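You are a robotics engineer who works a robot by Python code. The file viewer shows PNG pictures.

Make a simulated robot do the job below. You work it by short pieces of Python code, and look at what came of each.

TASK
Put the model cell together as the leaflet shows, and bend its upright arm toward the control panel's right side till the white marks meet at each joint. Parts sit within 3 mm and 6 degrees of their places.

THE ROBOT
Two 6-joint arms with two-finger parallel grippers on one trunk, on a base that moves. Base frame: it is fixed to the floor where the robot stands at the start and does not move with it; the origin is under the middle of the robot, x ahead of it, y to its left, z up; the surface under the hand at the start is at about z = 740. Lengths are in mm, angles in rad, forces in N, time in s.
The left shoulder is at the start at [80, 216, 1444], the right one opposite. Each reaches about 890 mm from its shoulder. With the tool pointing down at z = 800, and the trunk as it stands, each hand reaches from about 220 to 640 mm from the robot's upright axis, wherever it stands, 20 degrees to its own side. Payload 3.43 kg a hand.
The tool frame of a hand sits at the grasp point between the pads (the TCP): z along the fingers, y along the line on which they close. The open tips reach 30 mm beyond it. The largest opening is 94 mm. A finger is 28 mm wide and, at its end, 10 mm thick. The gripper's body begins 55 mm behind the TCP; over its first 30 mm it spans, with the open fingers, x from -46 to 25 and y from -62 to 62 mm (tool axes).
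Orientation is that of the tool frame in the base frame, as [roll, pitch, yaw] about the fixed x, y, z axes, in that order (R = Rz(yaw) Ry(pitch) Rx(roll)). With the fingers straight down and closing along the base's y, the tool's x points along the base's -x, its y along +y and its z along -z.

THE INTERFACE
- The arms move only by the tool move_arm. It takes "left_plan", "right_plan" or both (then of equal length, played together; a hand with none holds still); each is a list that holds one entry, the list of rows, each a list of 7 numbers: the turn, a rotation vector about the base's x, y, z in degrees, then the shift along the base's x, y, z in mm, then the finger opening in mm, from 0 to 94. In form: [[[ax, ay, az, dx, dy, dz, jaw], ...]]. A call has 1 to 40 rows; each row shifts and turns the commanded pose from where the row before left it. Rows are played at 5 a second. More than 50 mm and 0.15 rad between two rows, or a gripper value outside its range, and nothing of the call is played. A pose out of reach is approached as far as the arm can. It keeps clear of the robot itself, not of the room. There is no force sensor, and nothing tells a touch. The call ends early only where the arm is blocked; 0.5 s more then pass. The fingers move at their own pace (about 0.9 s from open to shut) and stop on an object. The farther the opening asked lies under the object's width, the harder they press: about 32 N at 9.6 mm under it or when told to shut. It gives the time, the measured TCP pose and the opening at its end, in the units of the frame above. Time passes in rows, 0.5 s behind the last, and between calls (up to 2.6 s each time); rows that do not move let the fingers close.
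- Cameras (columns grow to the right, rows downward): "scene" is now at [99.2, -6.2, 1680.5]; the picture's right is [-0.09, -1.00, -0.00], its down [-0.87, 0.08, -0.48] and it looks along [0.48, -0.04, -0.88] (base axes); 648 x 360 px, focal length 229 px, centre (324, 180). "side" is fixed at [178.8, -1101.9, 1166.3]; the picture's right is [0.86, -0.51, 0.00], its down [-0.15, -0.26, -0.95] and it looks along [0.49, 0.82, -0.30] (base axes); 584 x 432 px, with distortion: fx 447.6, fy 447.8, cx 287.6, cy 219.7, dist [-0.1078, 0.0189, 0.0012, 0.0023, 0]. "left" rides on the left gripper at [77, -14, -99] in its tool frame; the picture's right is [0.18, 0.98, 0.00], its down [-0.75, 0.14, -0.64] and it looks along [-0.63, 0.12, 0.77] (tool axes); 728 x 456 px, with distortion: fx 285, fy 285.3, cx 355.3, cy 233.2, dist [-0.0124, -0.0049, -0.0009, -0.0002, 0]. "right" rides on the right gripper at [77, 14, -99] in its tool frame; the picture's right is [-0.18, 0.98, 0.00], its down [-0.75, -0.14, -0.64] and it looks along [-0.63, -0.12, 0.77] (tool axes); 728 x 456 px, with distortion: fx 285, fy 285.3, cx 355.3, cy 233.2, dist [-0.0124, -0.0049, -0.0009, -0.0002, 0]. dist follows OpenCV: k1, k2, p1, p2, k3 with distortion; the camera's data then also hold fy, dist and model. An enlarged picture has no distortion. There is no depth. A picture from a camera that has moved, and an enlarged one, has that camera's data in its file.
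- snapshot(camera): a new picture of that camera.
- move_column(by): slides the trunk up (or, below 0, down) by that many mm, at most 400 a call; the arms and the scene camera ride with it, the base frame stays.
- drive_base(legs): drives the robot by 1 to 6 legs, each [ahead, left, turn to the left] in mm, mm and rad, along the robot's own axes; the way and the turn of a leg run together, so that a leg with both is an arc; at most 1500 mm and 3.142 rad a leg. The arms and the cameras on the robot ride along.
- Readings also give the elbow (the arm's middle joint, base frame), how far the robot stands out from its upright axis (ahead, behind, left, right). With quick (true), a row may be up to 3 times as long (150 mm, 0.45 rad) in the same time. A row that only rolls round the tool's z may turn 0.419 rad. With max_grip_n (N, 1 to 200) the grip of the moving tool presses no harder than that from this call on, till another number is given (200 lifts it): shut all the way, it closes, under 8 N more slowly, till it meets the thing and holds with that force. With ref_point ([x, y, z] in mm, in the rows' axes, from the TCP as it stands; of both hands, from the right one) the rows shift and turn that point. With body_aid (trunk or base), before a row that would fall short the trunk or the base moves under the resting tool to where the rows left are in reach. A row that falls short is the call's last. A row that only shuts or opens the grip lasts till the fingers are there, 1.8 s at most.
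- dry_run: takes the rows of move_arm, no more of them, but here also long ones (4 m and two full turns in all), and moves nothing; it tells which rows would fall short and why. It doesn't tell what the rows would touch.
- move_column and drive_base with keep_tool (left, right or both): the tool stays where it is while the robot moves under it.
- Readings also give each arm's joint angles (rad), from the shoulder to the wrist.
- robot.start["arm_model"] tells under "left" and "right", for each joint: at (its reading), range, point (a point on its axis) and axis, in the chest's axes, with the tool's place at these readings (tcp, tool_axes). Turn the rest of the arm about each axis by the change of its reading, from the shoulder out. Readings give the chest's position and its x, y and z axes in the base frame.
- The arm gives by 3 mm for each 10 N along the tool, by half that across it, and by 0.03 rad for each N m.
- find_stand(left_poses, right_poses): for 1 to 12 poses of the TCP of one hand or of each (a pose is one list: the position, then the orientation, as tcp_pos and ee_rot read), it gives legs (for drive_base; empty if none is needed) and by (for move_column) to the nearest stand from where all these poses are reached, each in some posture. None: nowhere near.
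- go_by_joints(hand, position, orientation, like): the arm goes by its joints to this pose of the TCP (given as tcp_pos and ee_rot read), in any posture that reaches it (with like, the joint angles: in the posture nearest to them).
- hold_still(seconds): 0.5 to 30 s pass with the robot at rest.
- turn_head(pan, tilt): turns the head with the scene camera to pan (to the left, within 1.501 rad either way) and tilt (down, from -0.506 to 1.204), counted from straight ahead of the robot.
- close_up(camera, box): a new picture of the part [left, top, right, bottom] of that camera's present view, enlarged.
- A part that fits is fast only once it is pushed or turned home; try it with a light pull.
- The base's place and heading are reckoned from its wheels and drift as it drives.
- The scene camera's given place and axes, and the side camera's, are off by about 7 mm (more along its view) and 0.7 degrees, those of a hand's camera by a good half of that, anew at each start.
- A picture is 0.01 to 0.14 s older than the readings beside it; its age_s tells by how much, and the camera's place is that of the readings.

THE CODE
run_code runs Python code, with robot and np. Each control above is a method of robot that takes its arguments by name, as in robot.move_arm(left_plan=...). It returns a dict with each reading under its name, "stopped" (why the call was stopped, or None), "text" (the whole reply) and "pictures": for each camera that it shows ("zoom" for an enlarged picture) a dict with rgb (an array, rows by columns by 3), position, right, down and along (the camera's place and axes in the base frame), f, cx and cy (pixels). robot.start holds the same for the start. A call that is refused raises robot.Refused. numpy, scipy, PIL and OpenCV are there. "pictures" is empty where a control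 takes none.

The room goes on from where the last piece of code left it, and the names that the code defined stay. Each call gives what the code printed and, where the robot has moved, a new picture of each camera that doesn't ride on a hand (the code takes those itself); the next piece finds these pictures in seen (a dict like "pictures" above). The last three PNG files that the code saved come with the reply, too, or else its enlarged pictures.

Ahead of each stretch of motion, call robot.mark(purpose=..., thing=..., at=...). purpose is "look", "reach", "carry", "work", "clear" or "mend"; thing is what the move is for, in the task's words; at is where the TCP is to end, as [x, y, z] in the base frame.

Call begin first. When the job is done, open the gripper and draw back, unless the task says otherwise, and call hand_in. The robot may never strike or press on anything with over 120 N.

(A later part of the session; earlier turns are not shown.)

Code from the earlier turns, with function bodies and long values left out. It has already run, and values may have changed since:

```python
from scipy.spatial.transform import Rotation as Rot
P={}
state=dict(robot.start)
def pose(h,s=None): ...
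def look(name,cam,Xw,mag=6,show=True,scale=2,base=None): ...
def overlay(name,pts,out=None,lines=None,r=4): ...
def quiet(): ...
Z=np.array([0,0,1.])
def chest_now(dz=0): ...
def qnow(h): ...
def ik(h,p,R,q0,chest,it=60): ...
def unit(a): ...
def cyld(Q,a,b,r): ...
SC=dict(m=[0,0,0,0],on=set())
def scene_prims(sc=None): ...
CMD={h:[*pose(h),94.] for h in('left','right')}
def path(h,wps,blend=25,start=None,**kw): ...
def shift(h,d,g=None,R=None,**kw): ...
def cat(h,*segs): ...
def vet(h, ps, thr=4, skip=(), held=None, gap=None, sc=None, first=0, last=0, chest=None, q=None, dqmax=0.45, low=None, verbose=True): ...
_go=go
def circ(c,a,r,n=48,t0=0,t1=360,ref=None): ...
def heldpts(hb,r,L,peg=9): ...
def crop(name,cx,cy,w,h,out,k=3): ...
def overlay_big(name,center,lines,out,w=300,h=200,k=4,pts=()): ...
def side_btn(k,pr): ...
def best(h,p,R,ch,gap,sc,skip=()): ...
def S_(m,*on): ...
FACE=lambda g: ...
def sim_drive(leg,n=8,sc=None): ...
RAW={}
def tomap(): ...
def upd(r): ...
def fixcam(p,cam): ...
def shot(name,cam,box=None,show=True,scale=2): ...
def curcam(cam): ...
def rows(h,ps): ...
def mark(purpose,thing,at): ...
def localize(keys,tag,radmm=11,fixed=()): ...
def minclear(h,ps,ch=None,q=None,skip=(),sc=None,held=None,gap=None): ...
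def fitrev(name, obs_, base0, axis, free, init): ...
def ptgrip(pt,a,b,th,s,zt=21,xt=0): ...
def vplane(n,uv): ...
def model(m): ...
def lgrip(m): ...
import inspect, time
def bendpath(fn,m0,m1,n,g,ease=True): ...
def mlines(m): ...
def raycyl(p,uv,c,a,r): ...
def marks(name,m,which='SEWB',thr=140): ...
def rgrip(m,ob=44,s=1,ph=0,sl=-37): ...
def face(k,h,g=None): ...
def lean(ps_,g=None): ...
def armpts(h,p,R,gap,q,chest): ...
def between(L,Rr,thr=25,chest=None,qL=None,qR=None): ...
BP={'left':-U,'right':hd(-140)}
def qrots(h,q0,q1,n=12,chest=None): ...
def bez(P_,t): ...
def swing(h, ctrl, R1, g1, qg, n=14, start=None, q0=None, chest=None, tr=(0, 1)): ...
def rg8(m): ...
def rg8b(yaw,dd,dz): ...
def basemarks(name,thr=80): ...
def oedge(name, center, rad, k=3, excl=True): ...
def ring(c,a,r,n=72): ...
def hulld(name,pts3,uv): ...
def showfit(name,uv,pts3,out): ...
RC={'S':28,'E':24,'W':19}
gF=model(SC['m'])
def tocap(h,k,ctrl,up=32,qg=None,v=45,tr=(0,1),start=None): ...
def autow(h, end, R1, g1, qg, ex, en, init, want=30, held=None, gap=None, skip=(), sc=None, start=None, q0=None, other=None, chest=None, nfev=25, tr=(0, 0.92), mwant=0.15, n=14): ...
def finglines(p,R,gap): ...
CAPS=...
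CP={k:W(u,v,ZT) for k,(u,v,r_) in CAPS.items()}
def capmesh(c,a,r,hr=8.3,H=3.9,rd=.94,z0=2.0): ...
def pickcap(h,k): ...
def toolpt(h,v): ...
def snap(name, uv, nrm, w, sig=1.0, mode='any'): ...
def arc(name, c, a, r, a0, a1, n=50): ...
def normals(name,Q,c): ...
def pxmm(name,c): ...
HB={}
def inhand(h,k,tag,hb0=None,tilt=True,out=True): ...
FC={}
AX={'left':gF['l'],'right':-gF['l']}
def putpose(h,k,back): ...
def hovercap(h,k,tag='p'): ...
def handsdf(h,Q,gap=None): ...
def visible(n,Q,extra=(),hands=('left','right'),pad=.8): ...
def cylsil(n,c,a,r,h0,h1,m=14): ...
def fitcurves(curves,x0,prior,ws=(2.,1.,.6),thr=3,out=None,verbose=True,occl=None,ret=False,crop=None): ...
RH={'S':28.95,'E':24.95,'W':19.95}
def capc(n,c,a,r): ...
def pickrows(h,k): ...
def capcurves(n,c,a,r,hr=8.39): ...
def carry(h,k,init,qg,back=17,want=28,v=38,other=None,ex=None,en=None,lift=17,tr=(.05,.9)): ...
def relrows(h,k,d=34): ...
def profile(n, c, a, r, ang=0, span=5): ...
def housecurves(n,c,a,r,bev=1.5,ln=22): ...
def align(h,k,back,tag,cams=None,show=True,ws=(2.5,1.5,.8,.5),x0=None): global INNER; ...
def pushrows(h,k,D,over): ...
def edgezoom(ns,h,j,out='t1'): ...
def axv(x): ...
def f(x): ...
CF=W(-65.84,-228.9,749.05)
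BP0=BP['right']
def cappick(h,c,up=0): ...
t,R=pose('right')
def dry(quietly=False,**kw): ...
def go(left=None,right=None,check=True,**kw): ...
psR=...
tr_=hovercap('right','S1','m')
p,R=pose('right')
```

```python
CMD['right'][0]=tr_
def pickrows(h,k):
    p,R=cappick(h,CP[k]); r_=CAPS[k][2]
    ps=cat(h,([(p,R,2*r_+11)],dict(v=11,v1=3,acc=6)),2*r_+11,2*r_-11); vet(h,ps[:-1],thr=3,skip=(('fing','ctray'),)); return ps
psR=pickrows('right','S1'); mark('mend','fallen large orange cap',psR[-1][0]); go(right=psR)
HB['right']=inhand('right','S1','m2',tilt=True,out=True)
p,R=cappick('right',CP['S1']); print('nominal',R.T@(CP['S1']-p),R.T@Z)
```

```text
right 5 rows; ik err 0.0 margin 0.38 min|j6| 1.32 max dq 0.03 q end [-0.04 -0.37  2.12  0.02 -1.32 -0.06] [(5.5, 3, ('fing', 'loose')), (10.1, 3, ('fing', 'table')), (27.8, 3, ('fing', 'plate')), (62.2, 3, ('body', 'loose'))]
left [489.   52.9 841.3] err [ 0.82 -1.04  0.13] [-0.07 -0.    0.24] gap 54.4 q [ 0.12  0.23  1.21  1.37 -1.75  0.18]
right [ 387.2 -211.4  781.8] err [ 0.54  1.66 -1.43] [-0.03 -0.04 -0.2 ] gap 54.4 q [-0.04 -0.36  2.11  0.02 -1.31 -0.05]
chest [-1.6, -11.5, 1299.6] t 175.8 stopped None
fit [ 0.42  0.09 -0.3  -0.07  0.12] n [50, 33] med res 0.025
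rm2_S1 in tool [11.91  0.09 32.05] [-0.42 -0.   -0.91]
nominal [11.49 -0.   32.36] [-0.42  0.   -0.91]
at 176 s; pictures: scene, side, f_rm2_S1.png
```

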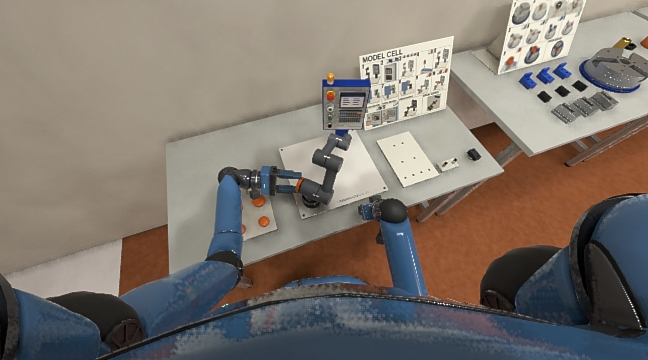

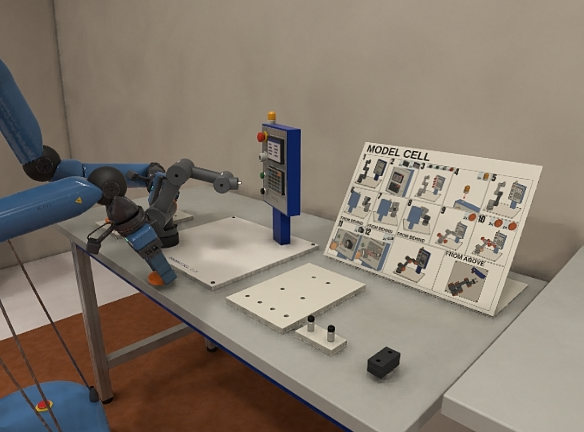

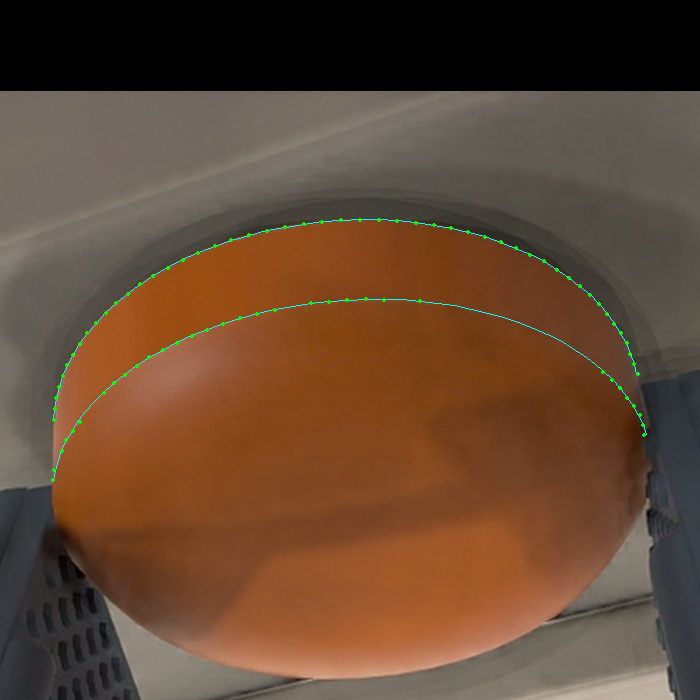

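```python
SC['on']-={'loose'}; BP['right']=BP0
p0,R0,g_=CMD['right']; p1,R1=putpose('right','S1',15); held=heldpts(HB['right'],28,14)
up=path('right',[(p0+12*Z,R0,g_)],v=9,v0=4,v1=10,acc=5)
for c2 in([400,-140,850],[402,-135,850],[405,-135,855]):
    w=swing('right',[p0+55*Z+[8,5,0],np.array(c2,float),p1+16*AX['right'],p1],R1,g_,[-.06,-.5,1.95,1.4,-.6,.5],start=up[-1],tr=(.03,.93))
    psR=up+path('right',w,blend=10,v=40,start=up[-1],v0=10)
    try: vet('right',psR,thr=5,held=held,gap=56,first=2,low=-2)
    except AssertionError as e: print(e); continue
    if dry(right=psR): break
else: raise RuntimeError
between(None,psR); mark('mend','large orange cap',putpose('right','S1',0)[0]); go(right=psR)
hb=inhand('right','S1','m3',HB['right'],out=False)
Dr=align('right','S1',15,'d'); _=align('right','S1',15,'d',['right','scene'],True); _=align('right','S1',15,'d',['right','side'],False)
```

```text
right 19 rows; ik err 0.0 margin 0.37 min|j6| 0.63 max dq 0.13 q end [ 0.02 -0.55  1.94  1.51 -0.63  0.33] [(5.0, 0, ('held', 'table')), (6.0, 18, ('held', 'msh')), (7.1, 18, ('held', 'mup')), (15.0, 0, ('fing', 'table'))]
every row is in reach
between arms 128 at row 18
left [489.1  53.  841.2] err [ 0.92 -0.94  0.03] [ 0.04 -0.01  0.21] gap 54.4 q [ 0.12  0.23  1.21  1.36 -1.75  0.18]
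right [ 388.4 -114.2  838.9] err [-1.15 -1.27 -2.  ] [0.1  0.09 0.21] gap 54.4 q [ 0.02 -0.55  1.93  1.52 -0.64  0.33]
chest [-1.5, -11.5, 1299.6] t 179.9 stopped None
fit [-0.02 -0.03  0.6   0.33  0.1 ] n [50, 32] med res 0.021
rm3_S1 in tool [11.89  0.06 32.65] [-0.43 -0.   -0.9 ]
fit [-1.1  -2.25  0.63  0.33  1.43  0.42  3.52 -1.52 -6.93 -0.32  0.07  0.24] n [45, 32, 14, 2, 18, 26, 30, 5, 0, 14, 1, 30, 14, 15] med res 0.042
S1 cap offset d,z,axial [-1.1  -2.25  0.63] tilt 0.22
fit [-1.06 -2.29  0.62  0.32  1.44  0.44  3.52 -1.53 -6.94] n [45, 32, 14, 2, 16, 27, 30, 5, 0, 14, 1, 30] med res 0.044
S1 cap offset d,z,axial [-1.06 -2.29  0.62] tilt 0.22
fit [-1.39 -2.02  1.14  0.62  1.61  0.29  0.11  0.01  0.13] n [45, 33, 14, 2, 18, 27, 14, 15] med res 0.03
S1 cap offset d,z,axial [-1.39 -2.02  1.14] tilt 0.22
at 180 s; pictures: scene, side, f_dS1_right.png
```

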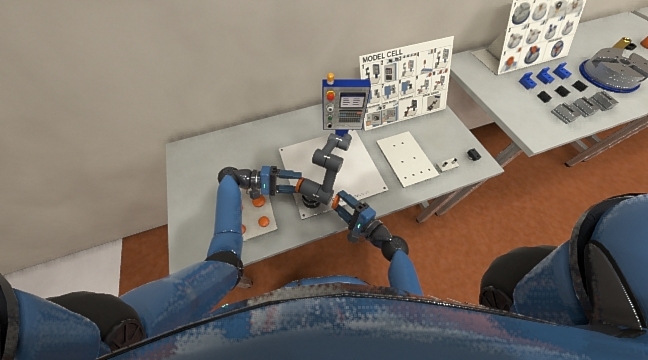

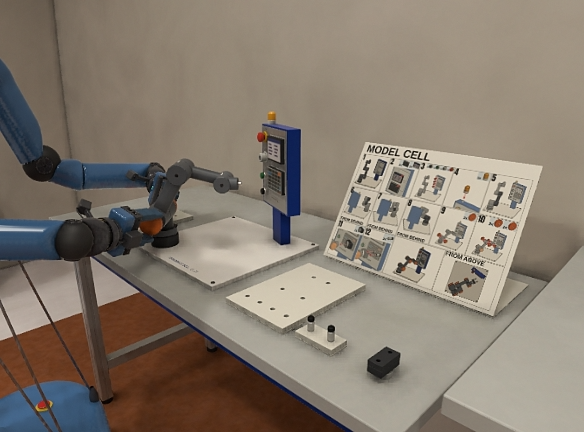

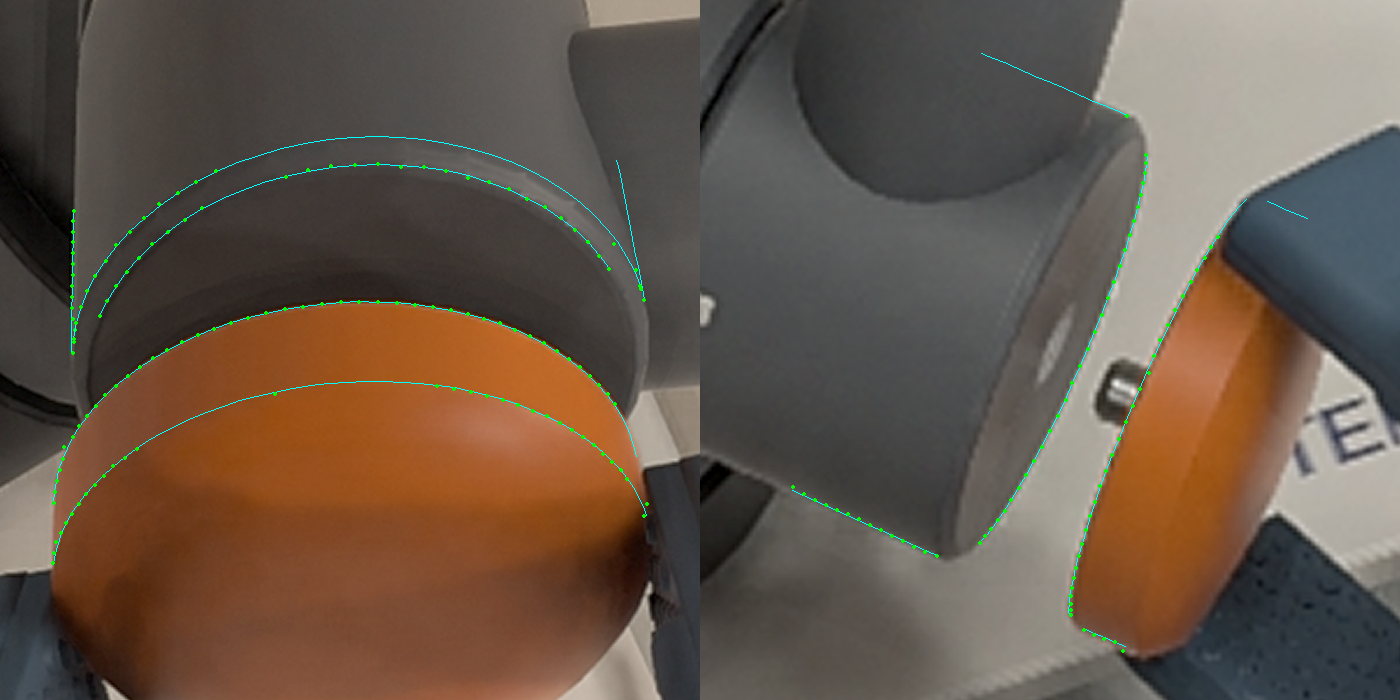

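```python
def push2(Ds,over,v=3.8):
    # Ds: present offsets of the caps from their faces; both reach their seats in the same row
    dep={h:D@AX[h]-.5 for h,D in Ds.items()}; out={}
    n1=max(int(np.ceil(max(dep.values())/v)),1)
    for h,D in Ds.items():
        p,R,g_=CMD[h]; a=AX[h]; lat=-(D-(D@a)*a); ds=np.linspace(0,dep[h],n1+1)[1:]
        if dep[h]>10: ds=np.r_[min(2.,dep[h]-10),np.linspace(min(2.,dep[h]-10),dep[h],n1+1)[1:]]
        else: ds=np.clip(dep[h]-np.arange(n1,-1,-1)*v,0,None)
        n2=int(np.ceil(over/3)); ds=np.r_[ds,dep[h]+np.linspace(0,over,n2+1)[1:]]
        out[h]=[(p+lat-x*a,R,g_) for x in ds]
        seat=p-D; cl=[(q+a*max(0,-1.5-(q-seat)@a),R,g_) for q,R,g_ in out[h]]
        vet(h,cl,skip=(('fing','msh'),('fing','mel'),('fing','mwr'),('fing','mup')),gap=state[h+'_finger_gap']+1.5)
    return out
Dr=np.array([-1.15,-2.2,15.7])@np.array([gF['d'],Z,AX['right']]); Dl=3.37*AX['left']
pp=push2({'left':Dl,'right':Dr},10.5); print([len(v) for v in pp.values()]); between(pp['left'],pp['right'])
mark('work','large orange caps',pp['right'][-1][0]); go(**pp)
def status(ks,tag,back=.5,ws=(2,1.2,.8,.5)):
    o={}
    for h,k in ks.items():
        print(h,'err along axis',((pose(h)[0]-CMD[h][0])@AX[h]).round(2)); o[h]=align(h,k,back,tag,[h,'scene'],False,ws=ws,x0=[0,0,0]); hb=inhand(h,k,tag,HB[h],out=False)
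    return o
st=status({'left':'S2','right':'S1'},'e')
edgezoom(['bS2_left','eS2_left'],'left','S','t1'); edgezoom(['bS1_right','eS1_right'],'right','S','t2')
```

```text
left 9 rows; ik err 0.0 margin 0.25 min|j6| 1.74 max dq 0.01 q end [ 0.12  0.23  1.22  1.37 -1.74  0.18] [(5.5, 5, ('fing', 'mbase')), (34.9, 0, ('body', 'E1')), (38.7, 0, ('body', 'ctray')), (44.8, 0, ('body', 'table'))]
right 9 rows; ik err 0.0 margin 0.61 min|j6| 0.55 max dq 0.02 q end [-0.07 -0.52  1.93  1.49 -0.55  0.38] [(41.1, 5, ('fing', 'mbase')), (46.7, 4, ('body', 'table')), (48.0, 3, ('fing', 'plate')), (57.5, 0, ('fing', 'table'))]
[9, 9]
between arms 89 at row 8
left [485.8  49.6 842.3] err [4.6  7.06 1.13] [ 0.3  -0.41  1.09] gap 54.3 q [ 0.12  0.21  1.24  1.36 -1.73  0.18]
right [ 396.3 -100.7  841.6] err [-7.66 -9.08 -1.5 ] [-0.03  0.2  -0.75] gap 54.5 q [-0.09 -0.53  1.93  1.5  -0.52  0.38]
chest [-2.5, -13.7, 1299.5] t 182.0 stopped None
left err along axis 8.43
fit [ 0.27 -0.37  0.19 -0.43 -0.07  0.65  0.1   0.12  0.79] n [50, 46, 14, 14, 35, 35, 5, 5, 0, 14, 13, 30] med res 0.099
S2 cap offset d,z,axial [ 0.27 -0.37  0.19] tilt 1.19
fit [ 0.13 -0.19 -0.52  1.26 -0.12] n [50, 47] med res 0.029
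le_S2 in tool [11.05 -0.15 33.98] [-0.49  0.   -0.87]
right err along axis 11.75
fit [ 0.12 -0.1   0.9   0.19 -0.46  0.15  0.73 -0.71  0.29] n [50, 28, 14, 3, 20, 29, 5, 0, 14, 1, 0] med res 0.037
S1 cap offset d,z,axial [ 0.12 -0.1   0.9 ] tilt 0.76
fit [-0.11 -0.01  0.05  0.65 -0.06] n [50, 29] med res 0.021
re_S1 in tool [11.8   0.08 32.1 ] [-0.43 -0.   -0.9 ]
at 182 s; pictures: scene, side, t1.png, t2.png
```

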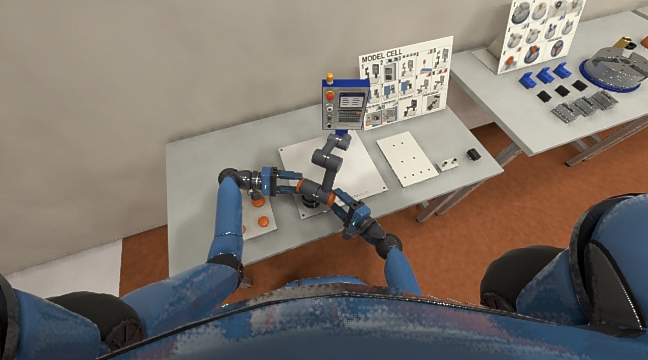

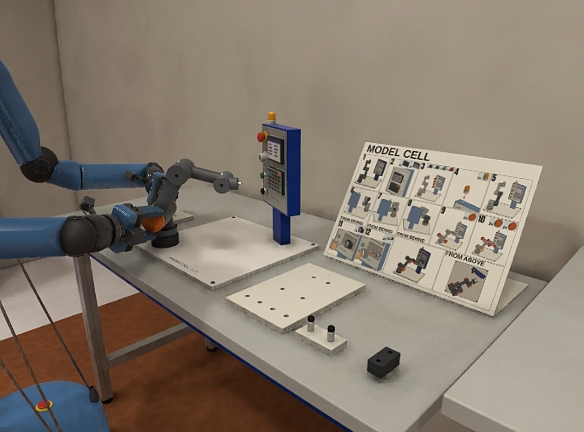

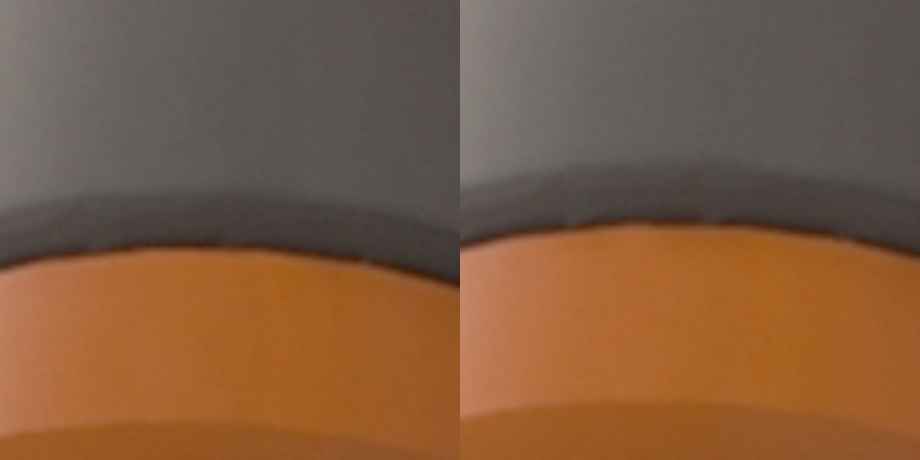

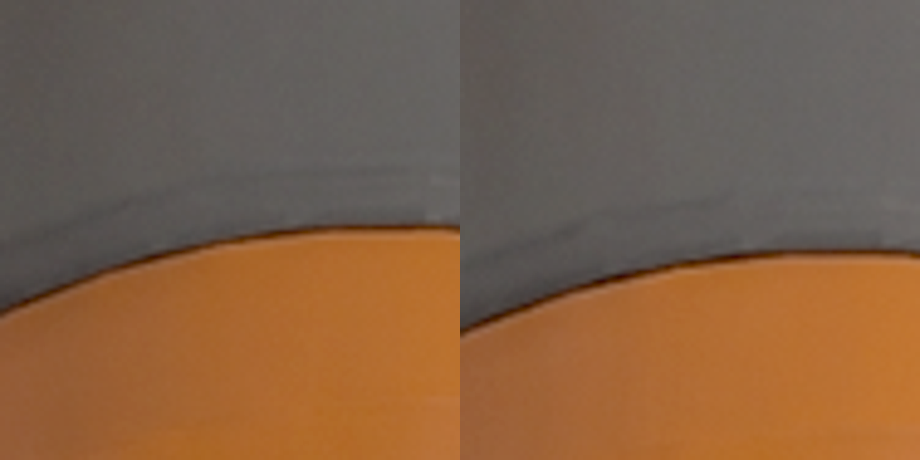

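```python
psL=shift('left',12.6*AX['left'],v=4.5,acc=3,n=4); psR=shift('right',13.8*AX['right'],v=4.5,acc=3,n=4)
mark('work','large orange caps',psR[-1][0]); go(left=psL,right=psR)
st=status({'left':'S2','right':'S1'},'f',1.5,ws=(3,2,1.2,.8,.5))
edgezoom(['eS2_left','fS2_left'],'left','S','t1'); edgezoom(['eS1_right','fS1_right'],'right','S','t2')
```

```text
left [487.9  51.4 842. ] err [ 0.12 -1.88  0.83] [-0.18 -0.    0.28] gap 54.5 q [ 0.12  0.23  1.21  1.37 -1.75  0.18]
right [ 398.1 -102.6  841.4] err [ 1.35  0.79 -1.7 ] [0.02 0.35 0.15] gap 54.2 q [-0.05 -0.53  1.93  1.49 -0.57  0.38]
chest [-1.0, -9.9, 1300.9] t 183.1 stopped None
left err along axis -1.54
fit [-0.4   0.02  2.65  1.38  0.54  0.03  0.39 -0.85 -0.53] n [48, 46, 14, 14, 32, 36, 5, 5, 0, 14, 13, 30] med res 0.08
S2 cap offset d,z,axial [-0.4   0.02  2.65] tilt 0.32
fit [ 0.12 -0.22 -0.55  0.9  -0.23] n [49, 48] med res 0.037
lf_S2 in tool [11.04 -0.18 33.95] [-0.48  0.   -0.88]
right err along axis -1.37
fit [-0.48  1.18  0.68  1.04  0.59 -1.18  1.11 -0.32  0.14] n [50, 30, 13, 1, 27, 29, 4, 0, 14, 1, 0] med res 0.036
S1 cap offset d,z,axial [-0.48  1.18  0.68] tilt 0.23
fit [-0.35 -0.07 -0.26  0.26 -0.27] n [50, 28] med res 0.023
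rf_S1 in tool [11.55  0.02 31.8 ] [-0.43  0.   -0.91]
at 183 s; pictures: scene, side, t1.png, t2.png
```

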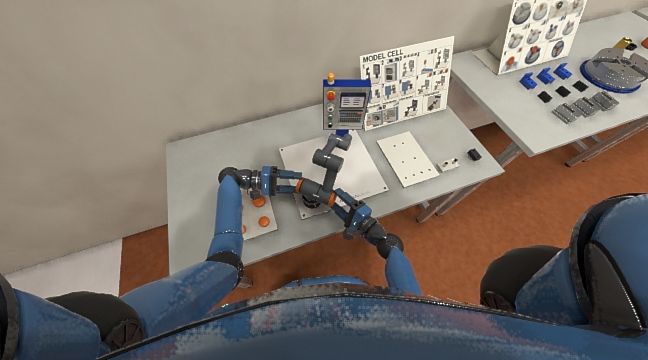

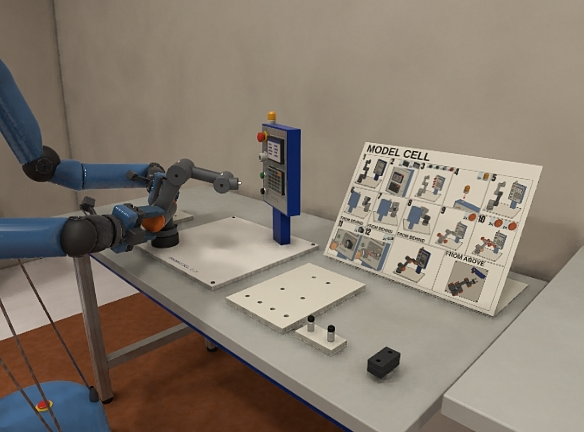

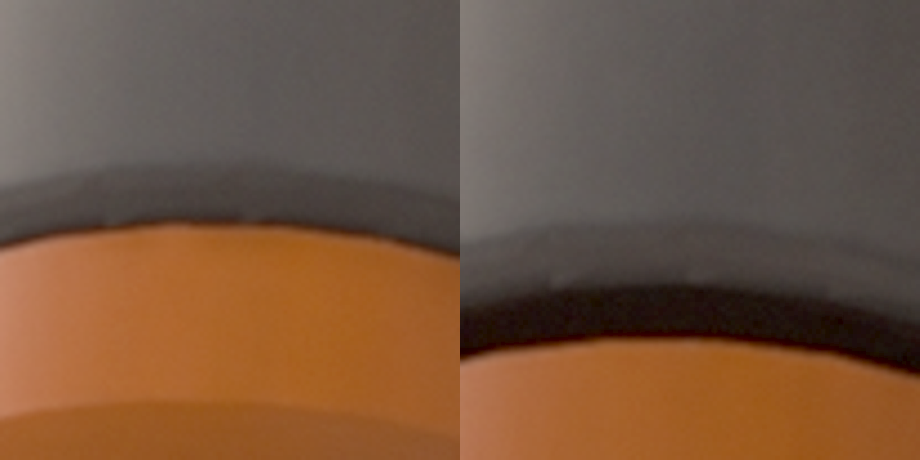

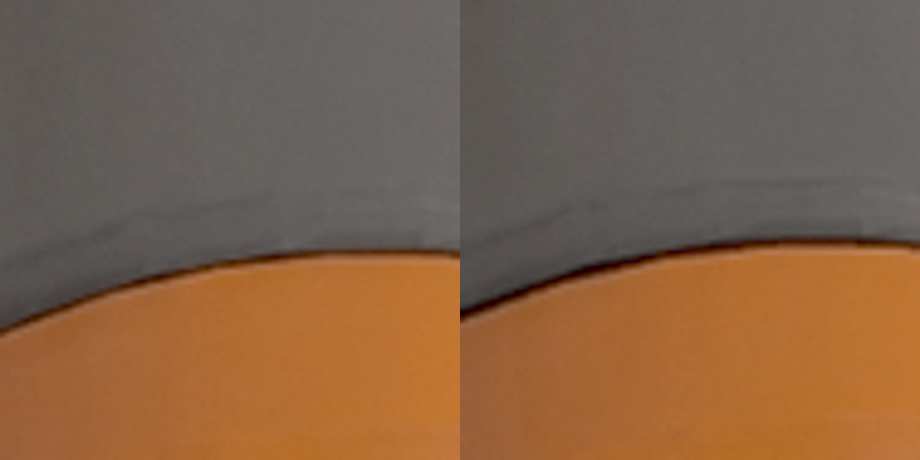

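```python
Bm=lambda h:np.array([gF['d'],Z,AX[h]])
Dl=np.array([-.5,.25,4.15])@Bm('left'); Dr=np.array([-.6,1.2,2.18-.5])@Bm('right')
pp=push2({'left':Dl,'right':Dr},5); between(pp['left'],pp['right'])
mark('mend','large orange caps',pp['right'][-1][0]); go(**pp)
st=status({'left':'S2','right':'S1'},'g')
```

```text
left 4 rows; ik err 0.0 margin 0.26 min|j6| 1.74 max dq 0.01 q end [ 0.11  0.22  1.21  1.37 -1.74  0.18] [(4.3, 2, ('fing', 'mbase')), (35.2, 0, ('body', 'E1')), (38.7, 0, ('body', 'ctray')), (44.5, 0, ('body', 'table'))]
right 4 rows; ik err 0.0 margin 0.62 min|j6| 0.57 max dq 0.02 q end [-0.05 -0.52  1.92  1.51 -0.57  0.36] [(42.6, 2, ('fing', 'mbase')), (45.5, 1, ('body', 'table')), (46.9, 0, ('fing', 'plate')), (56.4, 0, ('fing', 'table'))]
between arms 100 at row 3
left [486.   48.7 842.4] err [2.31 3.06 1.48] [ 0.14 -0.24  0.45] gap 54.5 q [ 0.11  0.22  1.23  1.37 -1.74  0.18]
right [ 398.3 -101.5  840.5] err [-2.19 -3.07 -1.4 ] [ 0.36  0.12 -0.18] gap 54.2 q [-0.07 -0.52  1.93  1.51 -0.55  0.36]
chest [-2.9, -12.3, 1300.3] t 184.2 stopped None
left err along axis 3.81
fit [ 0.34 -0.44 -0.16  0.88 -0.26  0.1   0.08 -0.1   0.93] n [49, 46, 14, 0, 35, 36, 5, 5, 0, 14, 12, 30] med res 0.078
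S2 cap offset d,z,axial [ 0.34 -0.44 -0.16] tilt 0.52
fit [ 0.04 -0.22 -0.58  0.54 -0.19] n [50, 49] med res 0.027
lg_S2 in tool [10.96 -0.18 33.92] [-0.48  0.   -0.88]
right err along axis 3.76
fit [ 0.01  0.96  0.74  1.11 -0.19 -0.42  0.89 -0.81  0.24] n [50, 28, 0, 1, 24, 29, 4, 0, 14, 1, 0] med res 0.049
S1 cap offset d,z,axial [0.01 0.96 0.74] tilt 0.3
fit [-0.37 -0.04 -0.44  0.07 -0.31] n [50, 29] med res 0.021
rg_S1 in tool [11.54  0.05 31.61] [-0.42  0.   -0.91]
at 184 s; pictures: scene, side, 762_zoom.png, 764_zoom.png, 766_zoom.png
```

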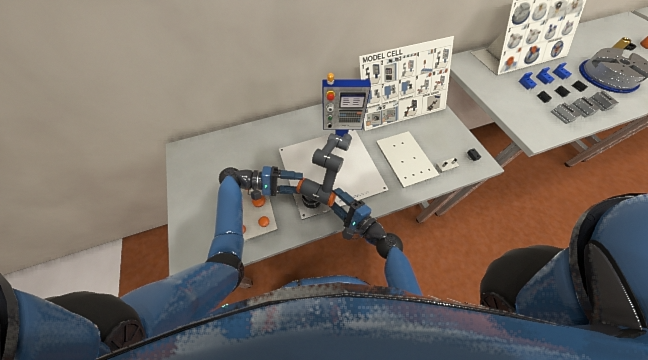

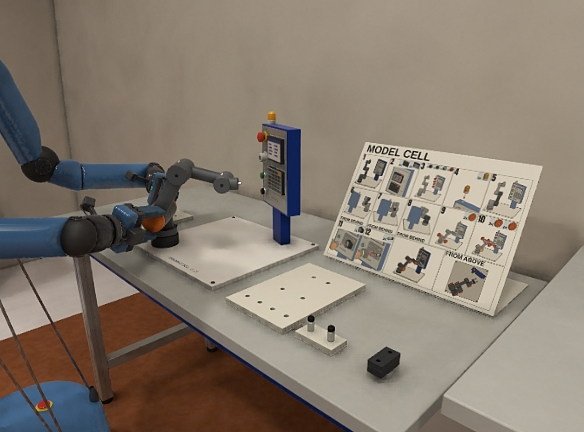

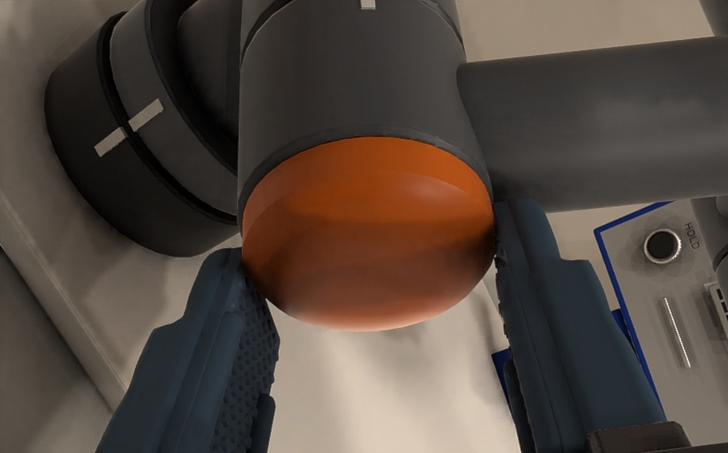

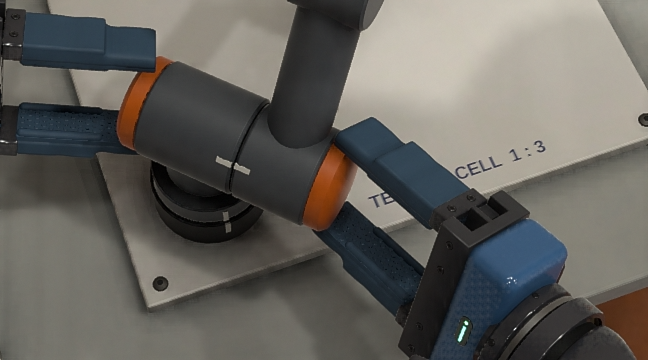

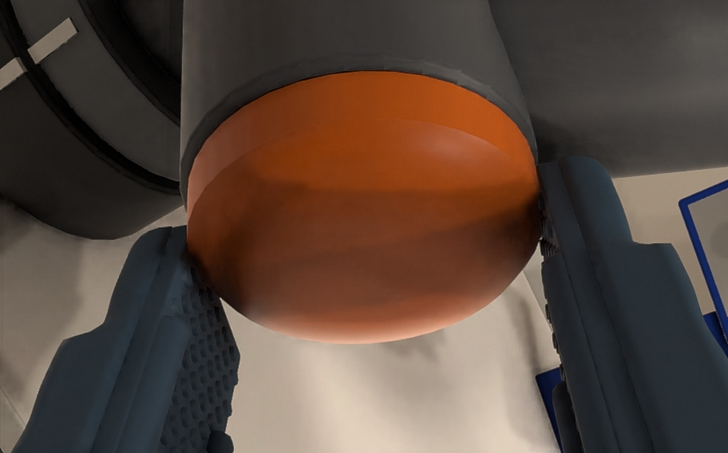

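```python
psL=shift('left',3.2*AX['left'],n=1); psR=shift('right',3.0*AX['right'],n=1)
psL=psL+[(psL[-1][0],psL[-1][1],62.5)]; psR=psR+[(psR[-1][0],psR[-1][1],62.5)]
mark('clear','large orange caps',psR[-1][0]); go(left=psL,right=psR)
def seated(h,k,tag,cams=None,show=True):
    j=k[0]; c,a=FC[j,h],AX[h]; r_=RC[j]-.05; cams=cams or [h,'scene']; ns=[]; d_=gF['d']; B=np.array([d_,Z,a])
    global INNER
    INNER=False
    for cam in cams:
        n=f'{tag}{k}_{cam}'; look(n,cam,c,2.3*min(1.3,28/r_) if cam==h else 6,False); ns.append(n)
    pr=scene_prims(); base=[pr[q] for q in('mup','mfo','mfl','mbase')]+[(lambda Q,q=q:cyld(Q,FC[q,'left'],FC[q,'right'],RH[q])+(.5 if q==j else -1)) for q in 'SEW']+[lambda Q:cyld(Q,c+.7*a,c+11*a,r_)+1]
    def curves(x):
        o=[]; ax=unit(a+np.radians(x[3])*d_+np.radians(x[4])*Z)
        for i,n in enumerate(ns):
            nu=x[5+3*i:8+3*i]; o+=capc(n,c+x[:3]@B+nu,ax,r_)
            if P[n]['cam']!='side': o+=housecurves(n,c+nu,a,RH[j],1.5)
        return o
    sg=np.concatenate([[.15 if cam=='side' else 1.]*3 for cam in cams])
    x=fitcurves(curves,np.r_[0,0,.7,0,0,np.zeros(3*len(ns))],lambda x:np.r_[np.repeat(x[5:]/sg*.04,6),x[:5]*.02],ws=(3,2,1.2,.8,.5),occl=lambda cu:visible(cu[0],cu[1],base),out=ns[:2] if show else None,verbose=False)
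    print(k,'seat d,z,gap',x[:3].round(2),'tilt d,z',x[3:5].round(2)); return x
seated('left','S2','h'); seated('right','S1','h'); seated('right','S1','h',['right','scene','side'],False)
```

```text
left [483.2  47.4 840.9] err [-2.16 -0.97 -0.02] [ 0.26  0.16 -0.04] gap 62.2 q [ 0.11  0.22  1.22  1.36 -1.74  0.18]
right [ 399.  -102.1  841.9] err [ 0.08 -1.11  0.  ] [ 0.36  0.12 -0.18] gap 62.5 q [-0.06 -0.52  1.93  1.5  -0.56  0.37]
chest [-3.1, -12.8, 1300.2] t 185.1 stopped None
S2 seat d,z,gap [ 0.14 -0.35  0.15] tilt d,z [ 0.56 -0.29]
S1 seat d,z,gap [ 1.48  0.12 -0.18] tilt d,z [-0.64 -0.56]
S1 seat d,z,gap [0.29 0.89 1.4 ] tilt d,z [-0.47 -0.27]
at 188 s; pictures: scene, side, f_hS2_left.png, f_hS1_right.png
```

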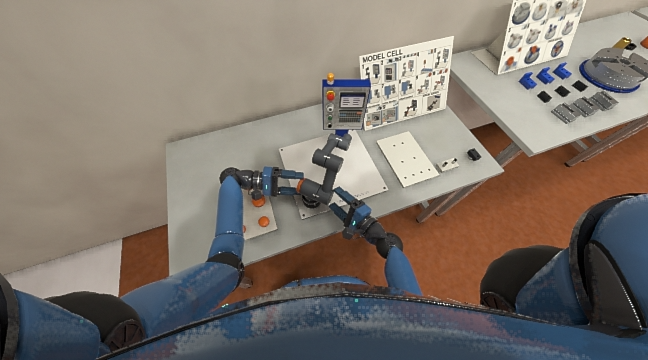

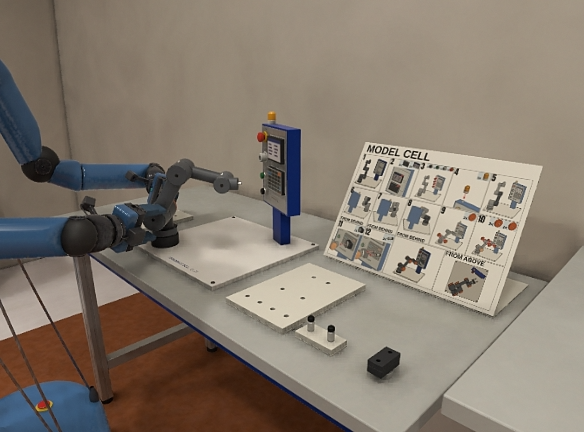

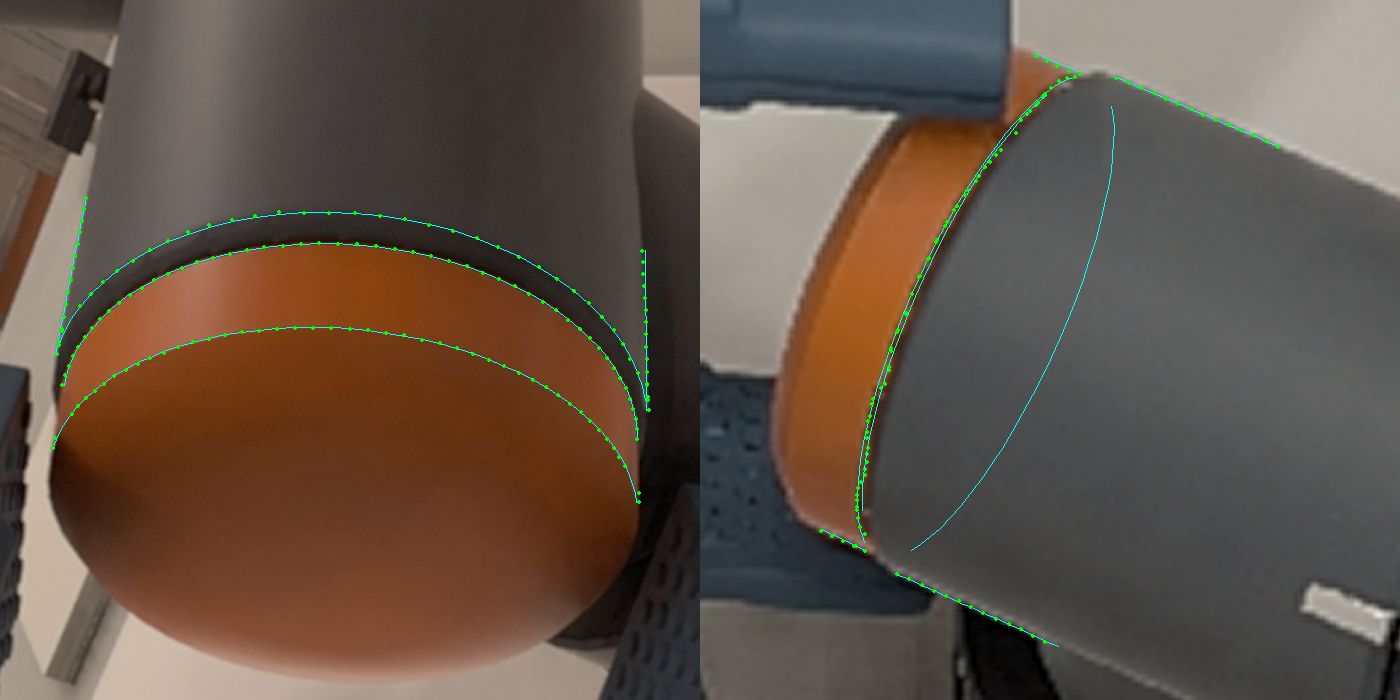

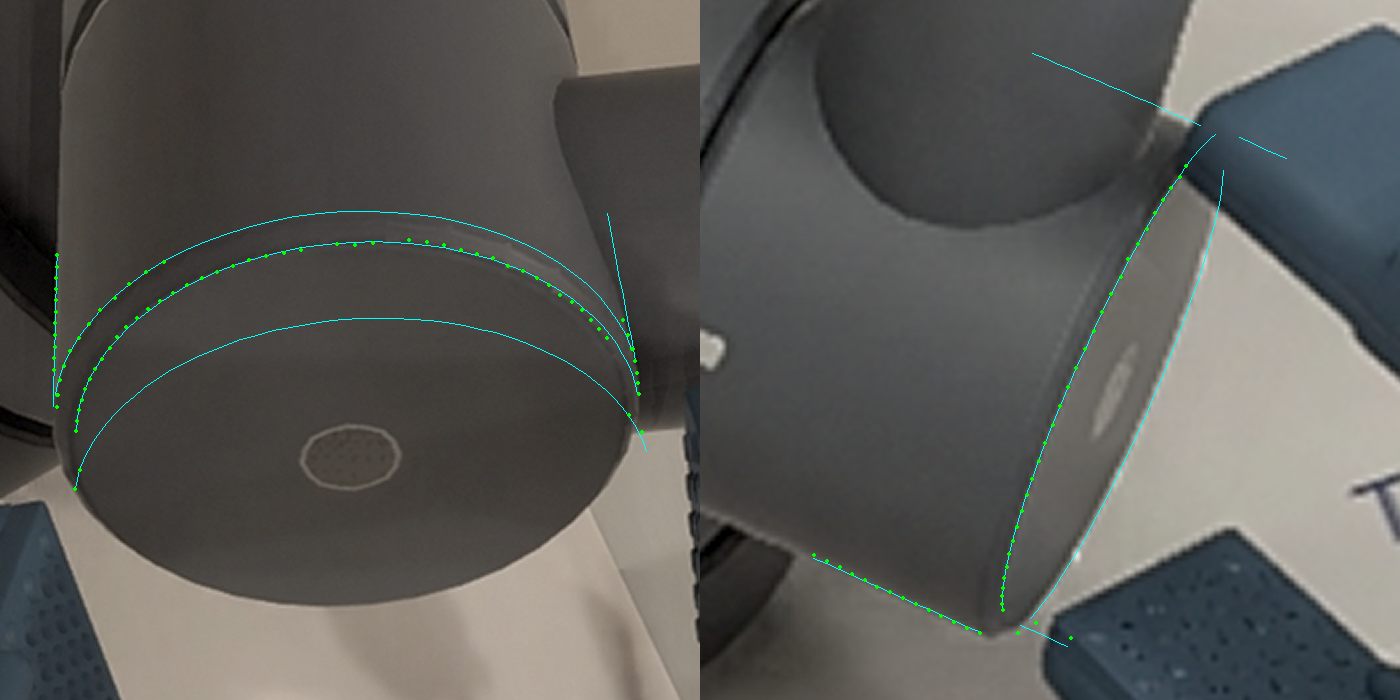

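```python
shot('z1','side',[0,190,292,406],True,2); shot('z2','scene',[190,130,514,310],True,2); shot('z3','right',None,True,2)
```

```text
at 188 s; pictures: z1.png, z2.png, z3.png
```

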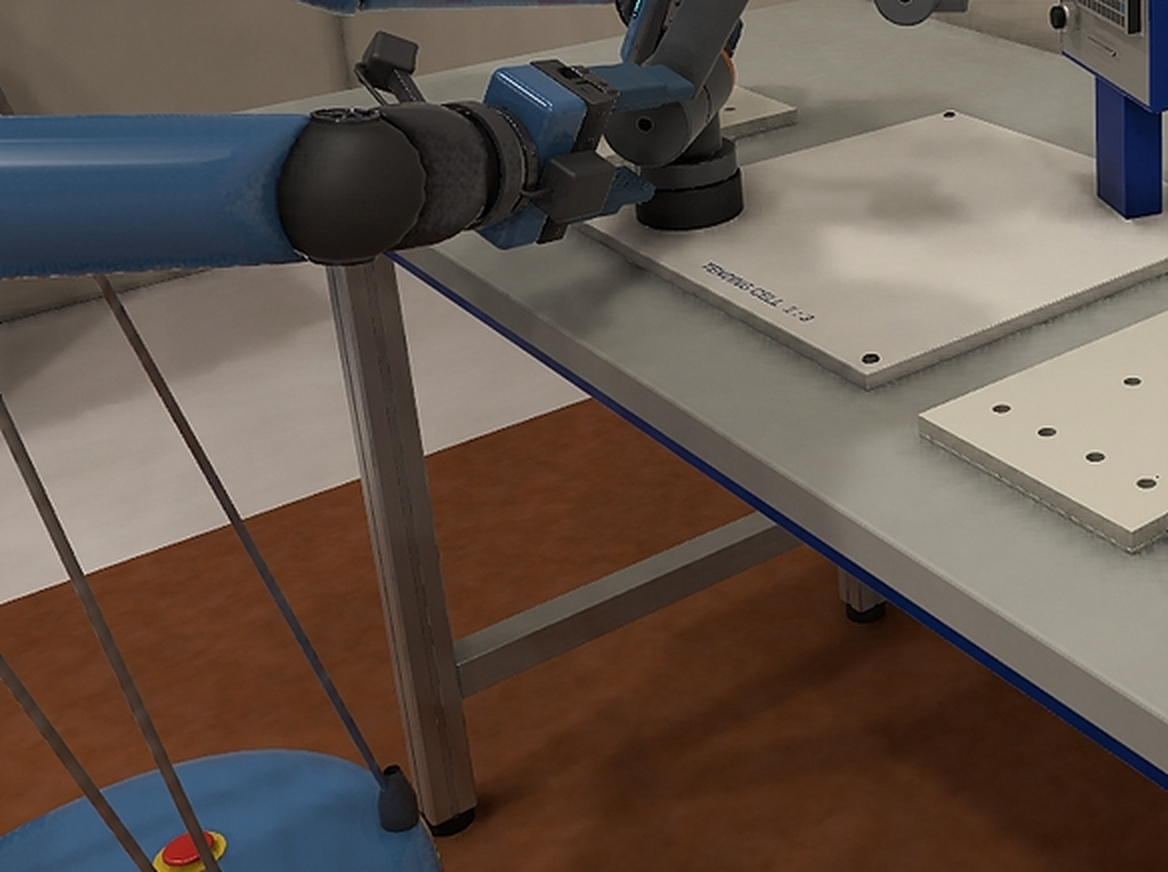

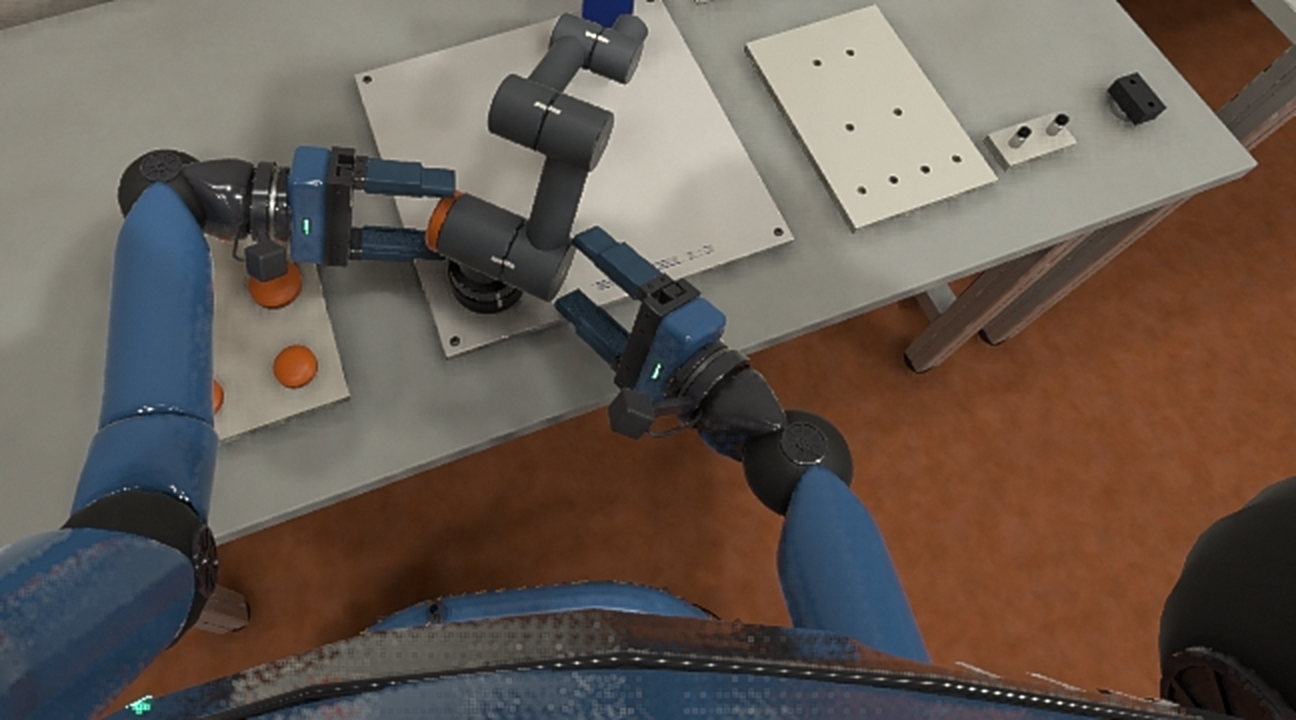

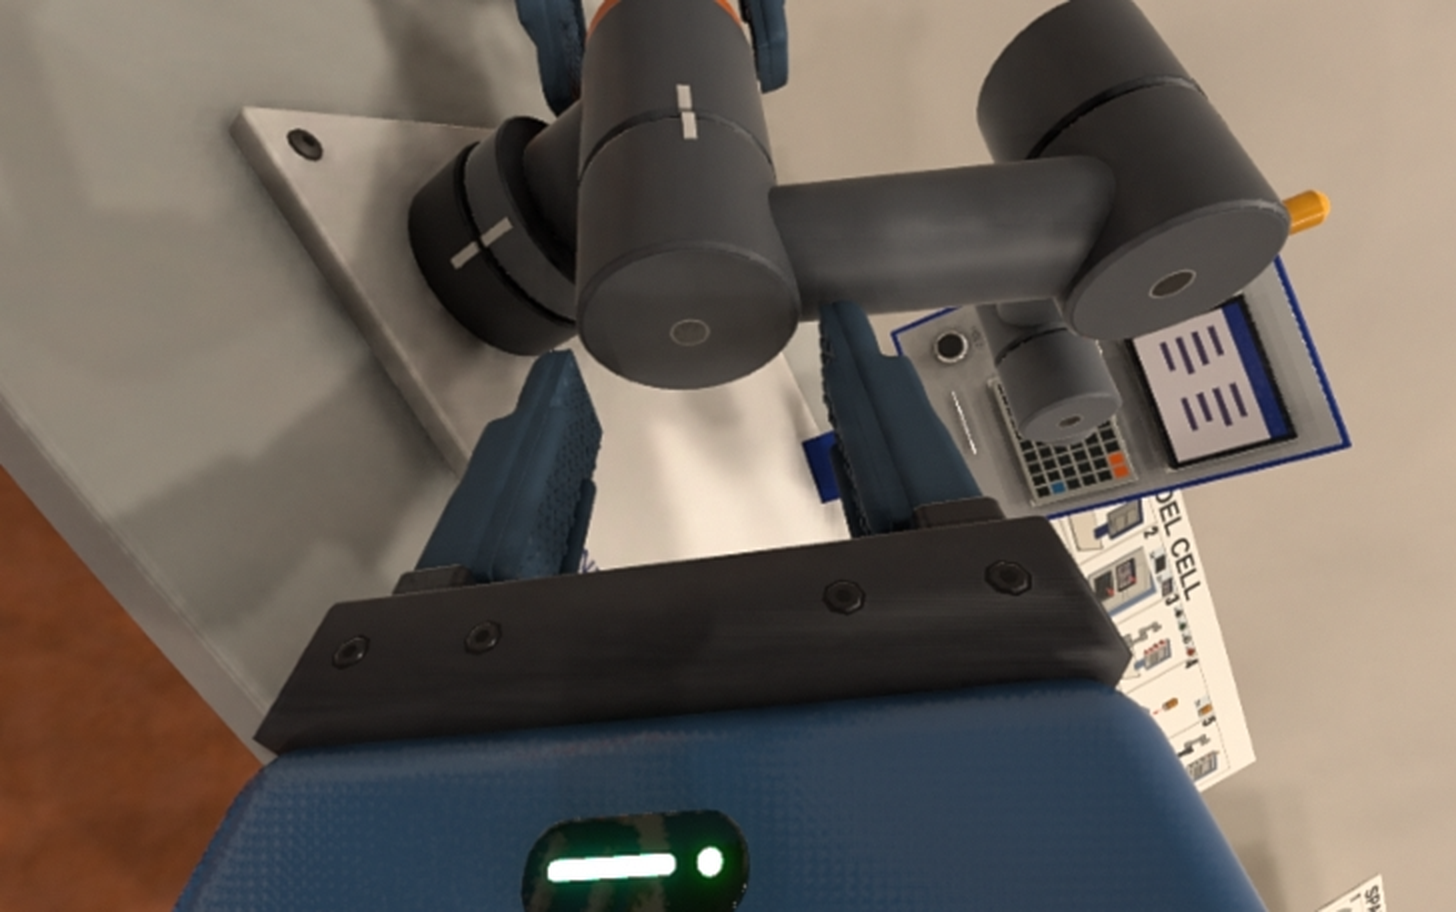

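```python
shot('z1','side',[0,250,246,432],True,2); shot('z2','scene',[324,120,648,300],True,2); shot('z3','scene',[0,150,324,330],True,2)
```

```text
at 188 s; pictures: z1.png, z2.png, z3.png
```

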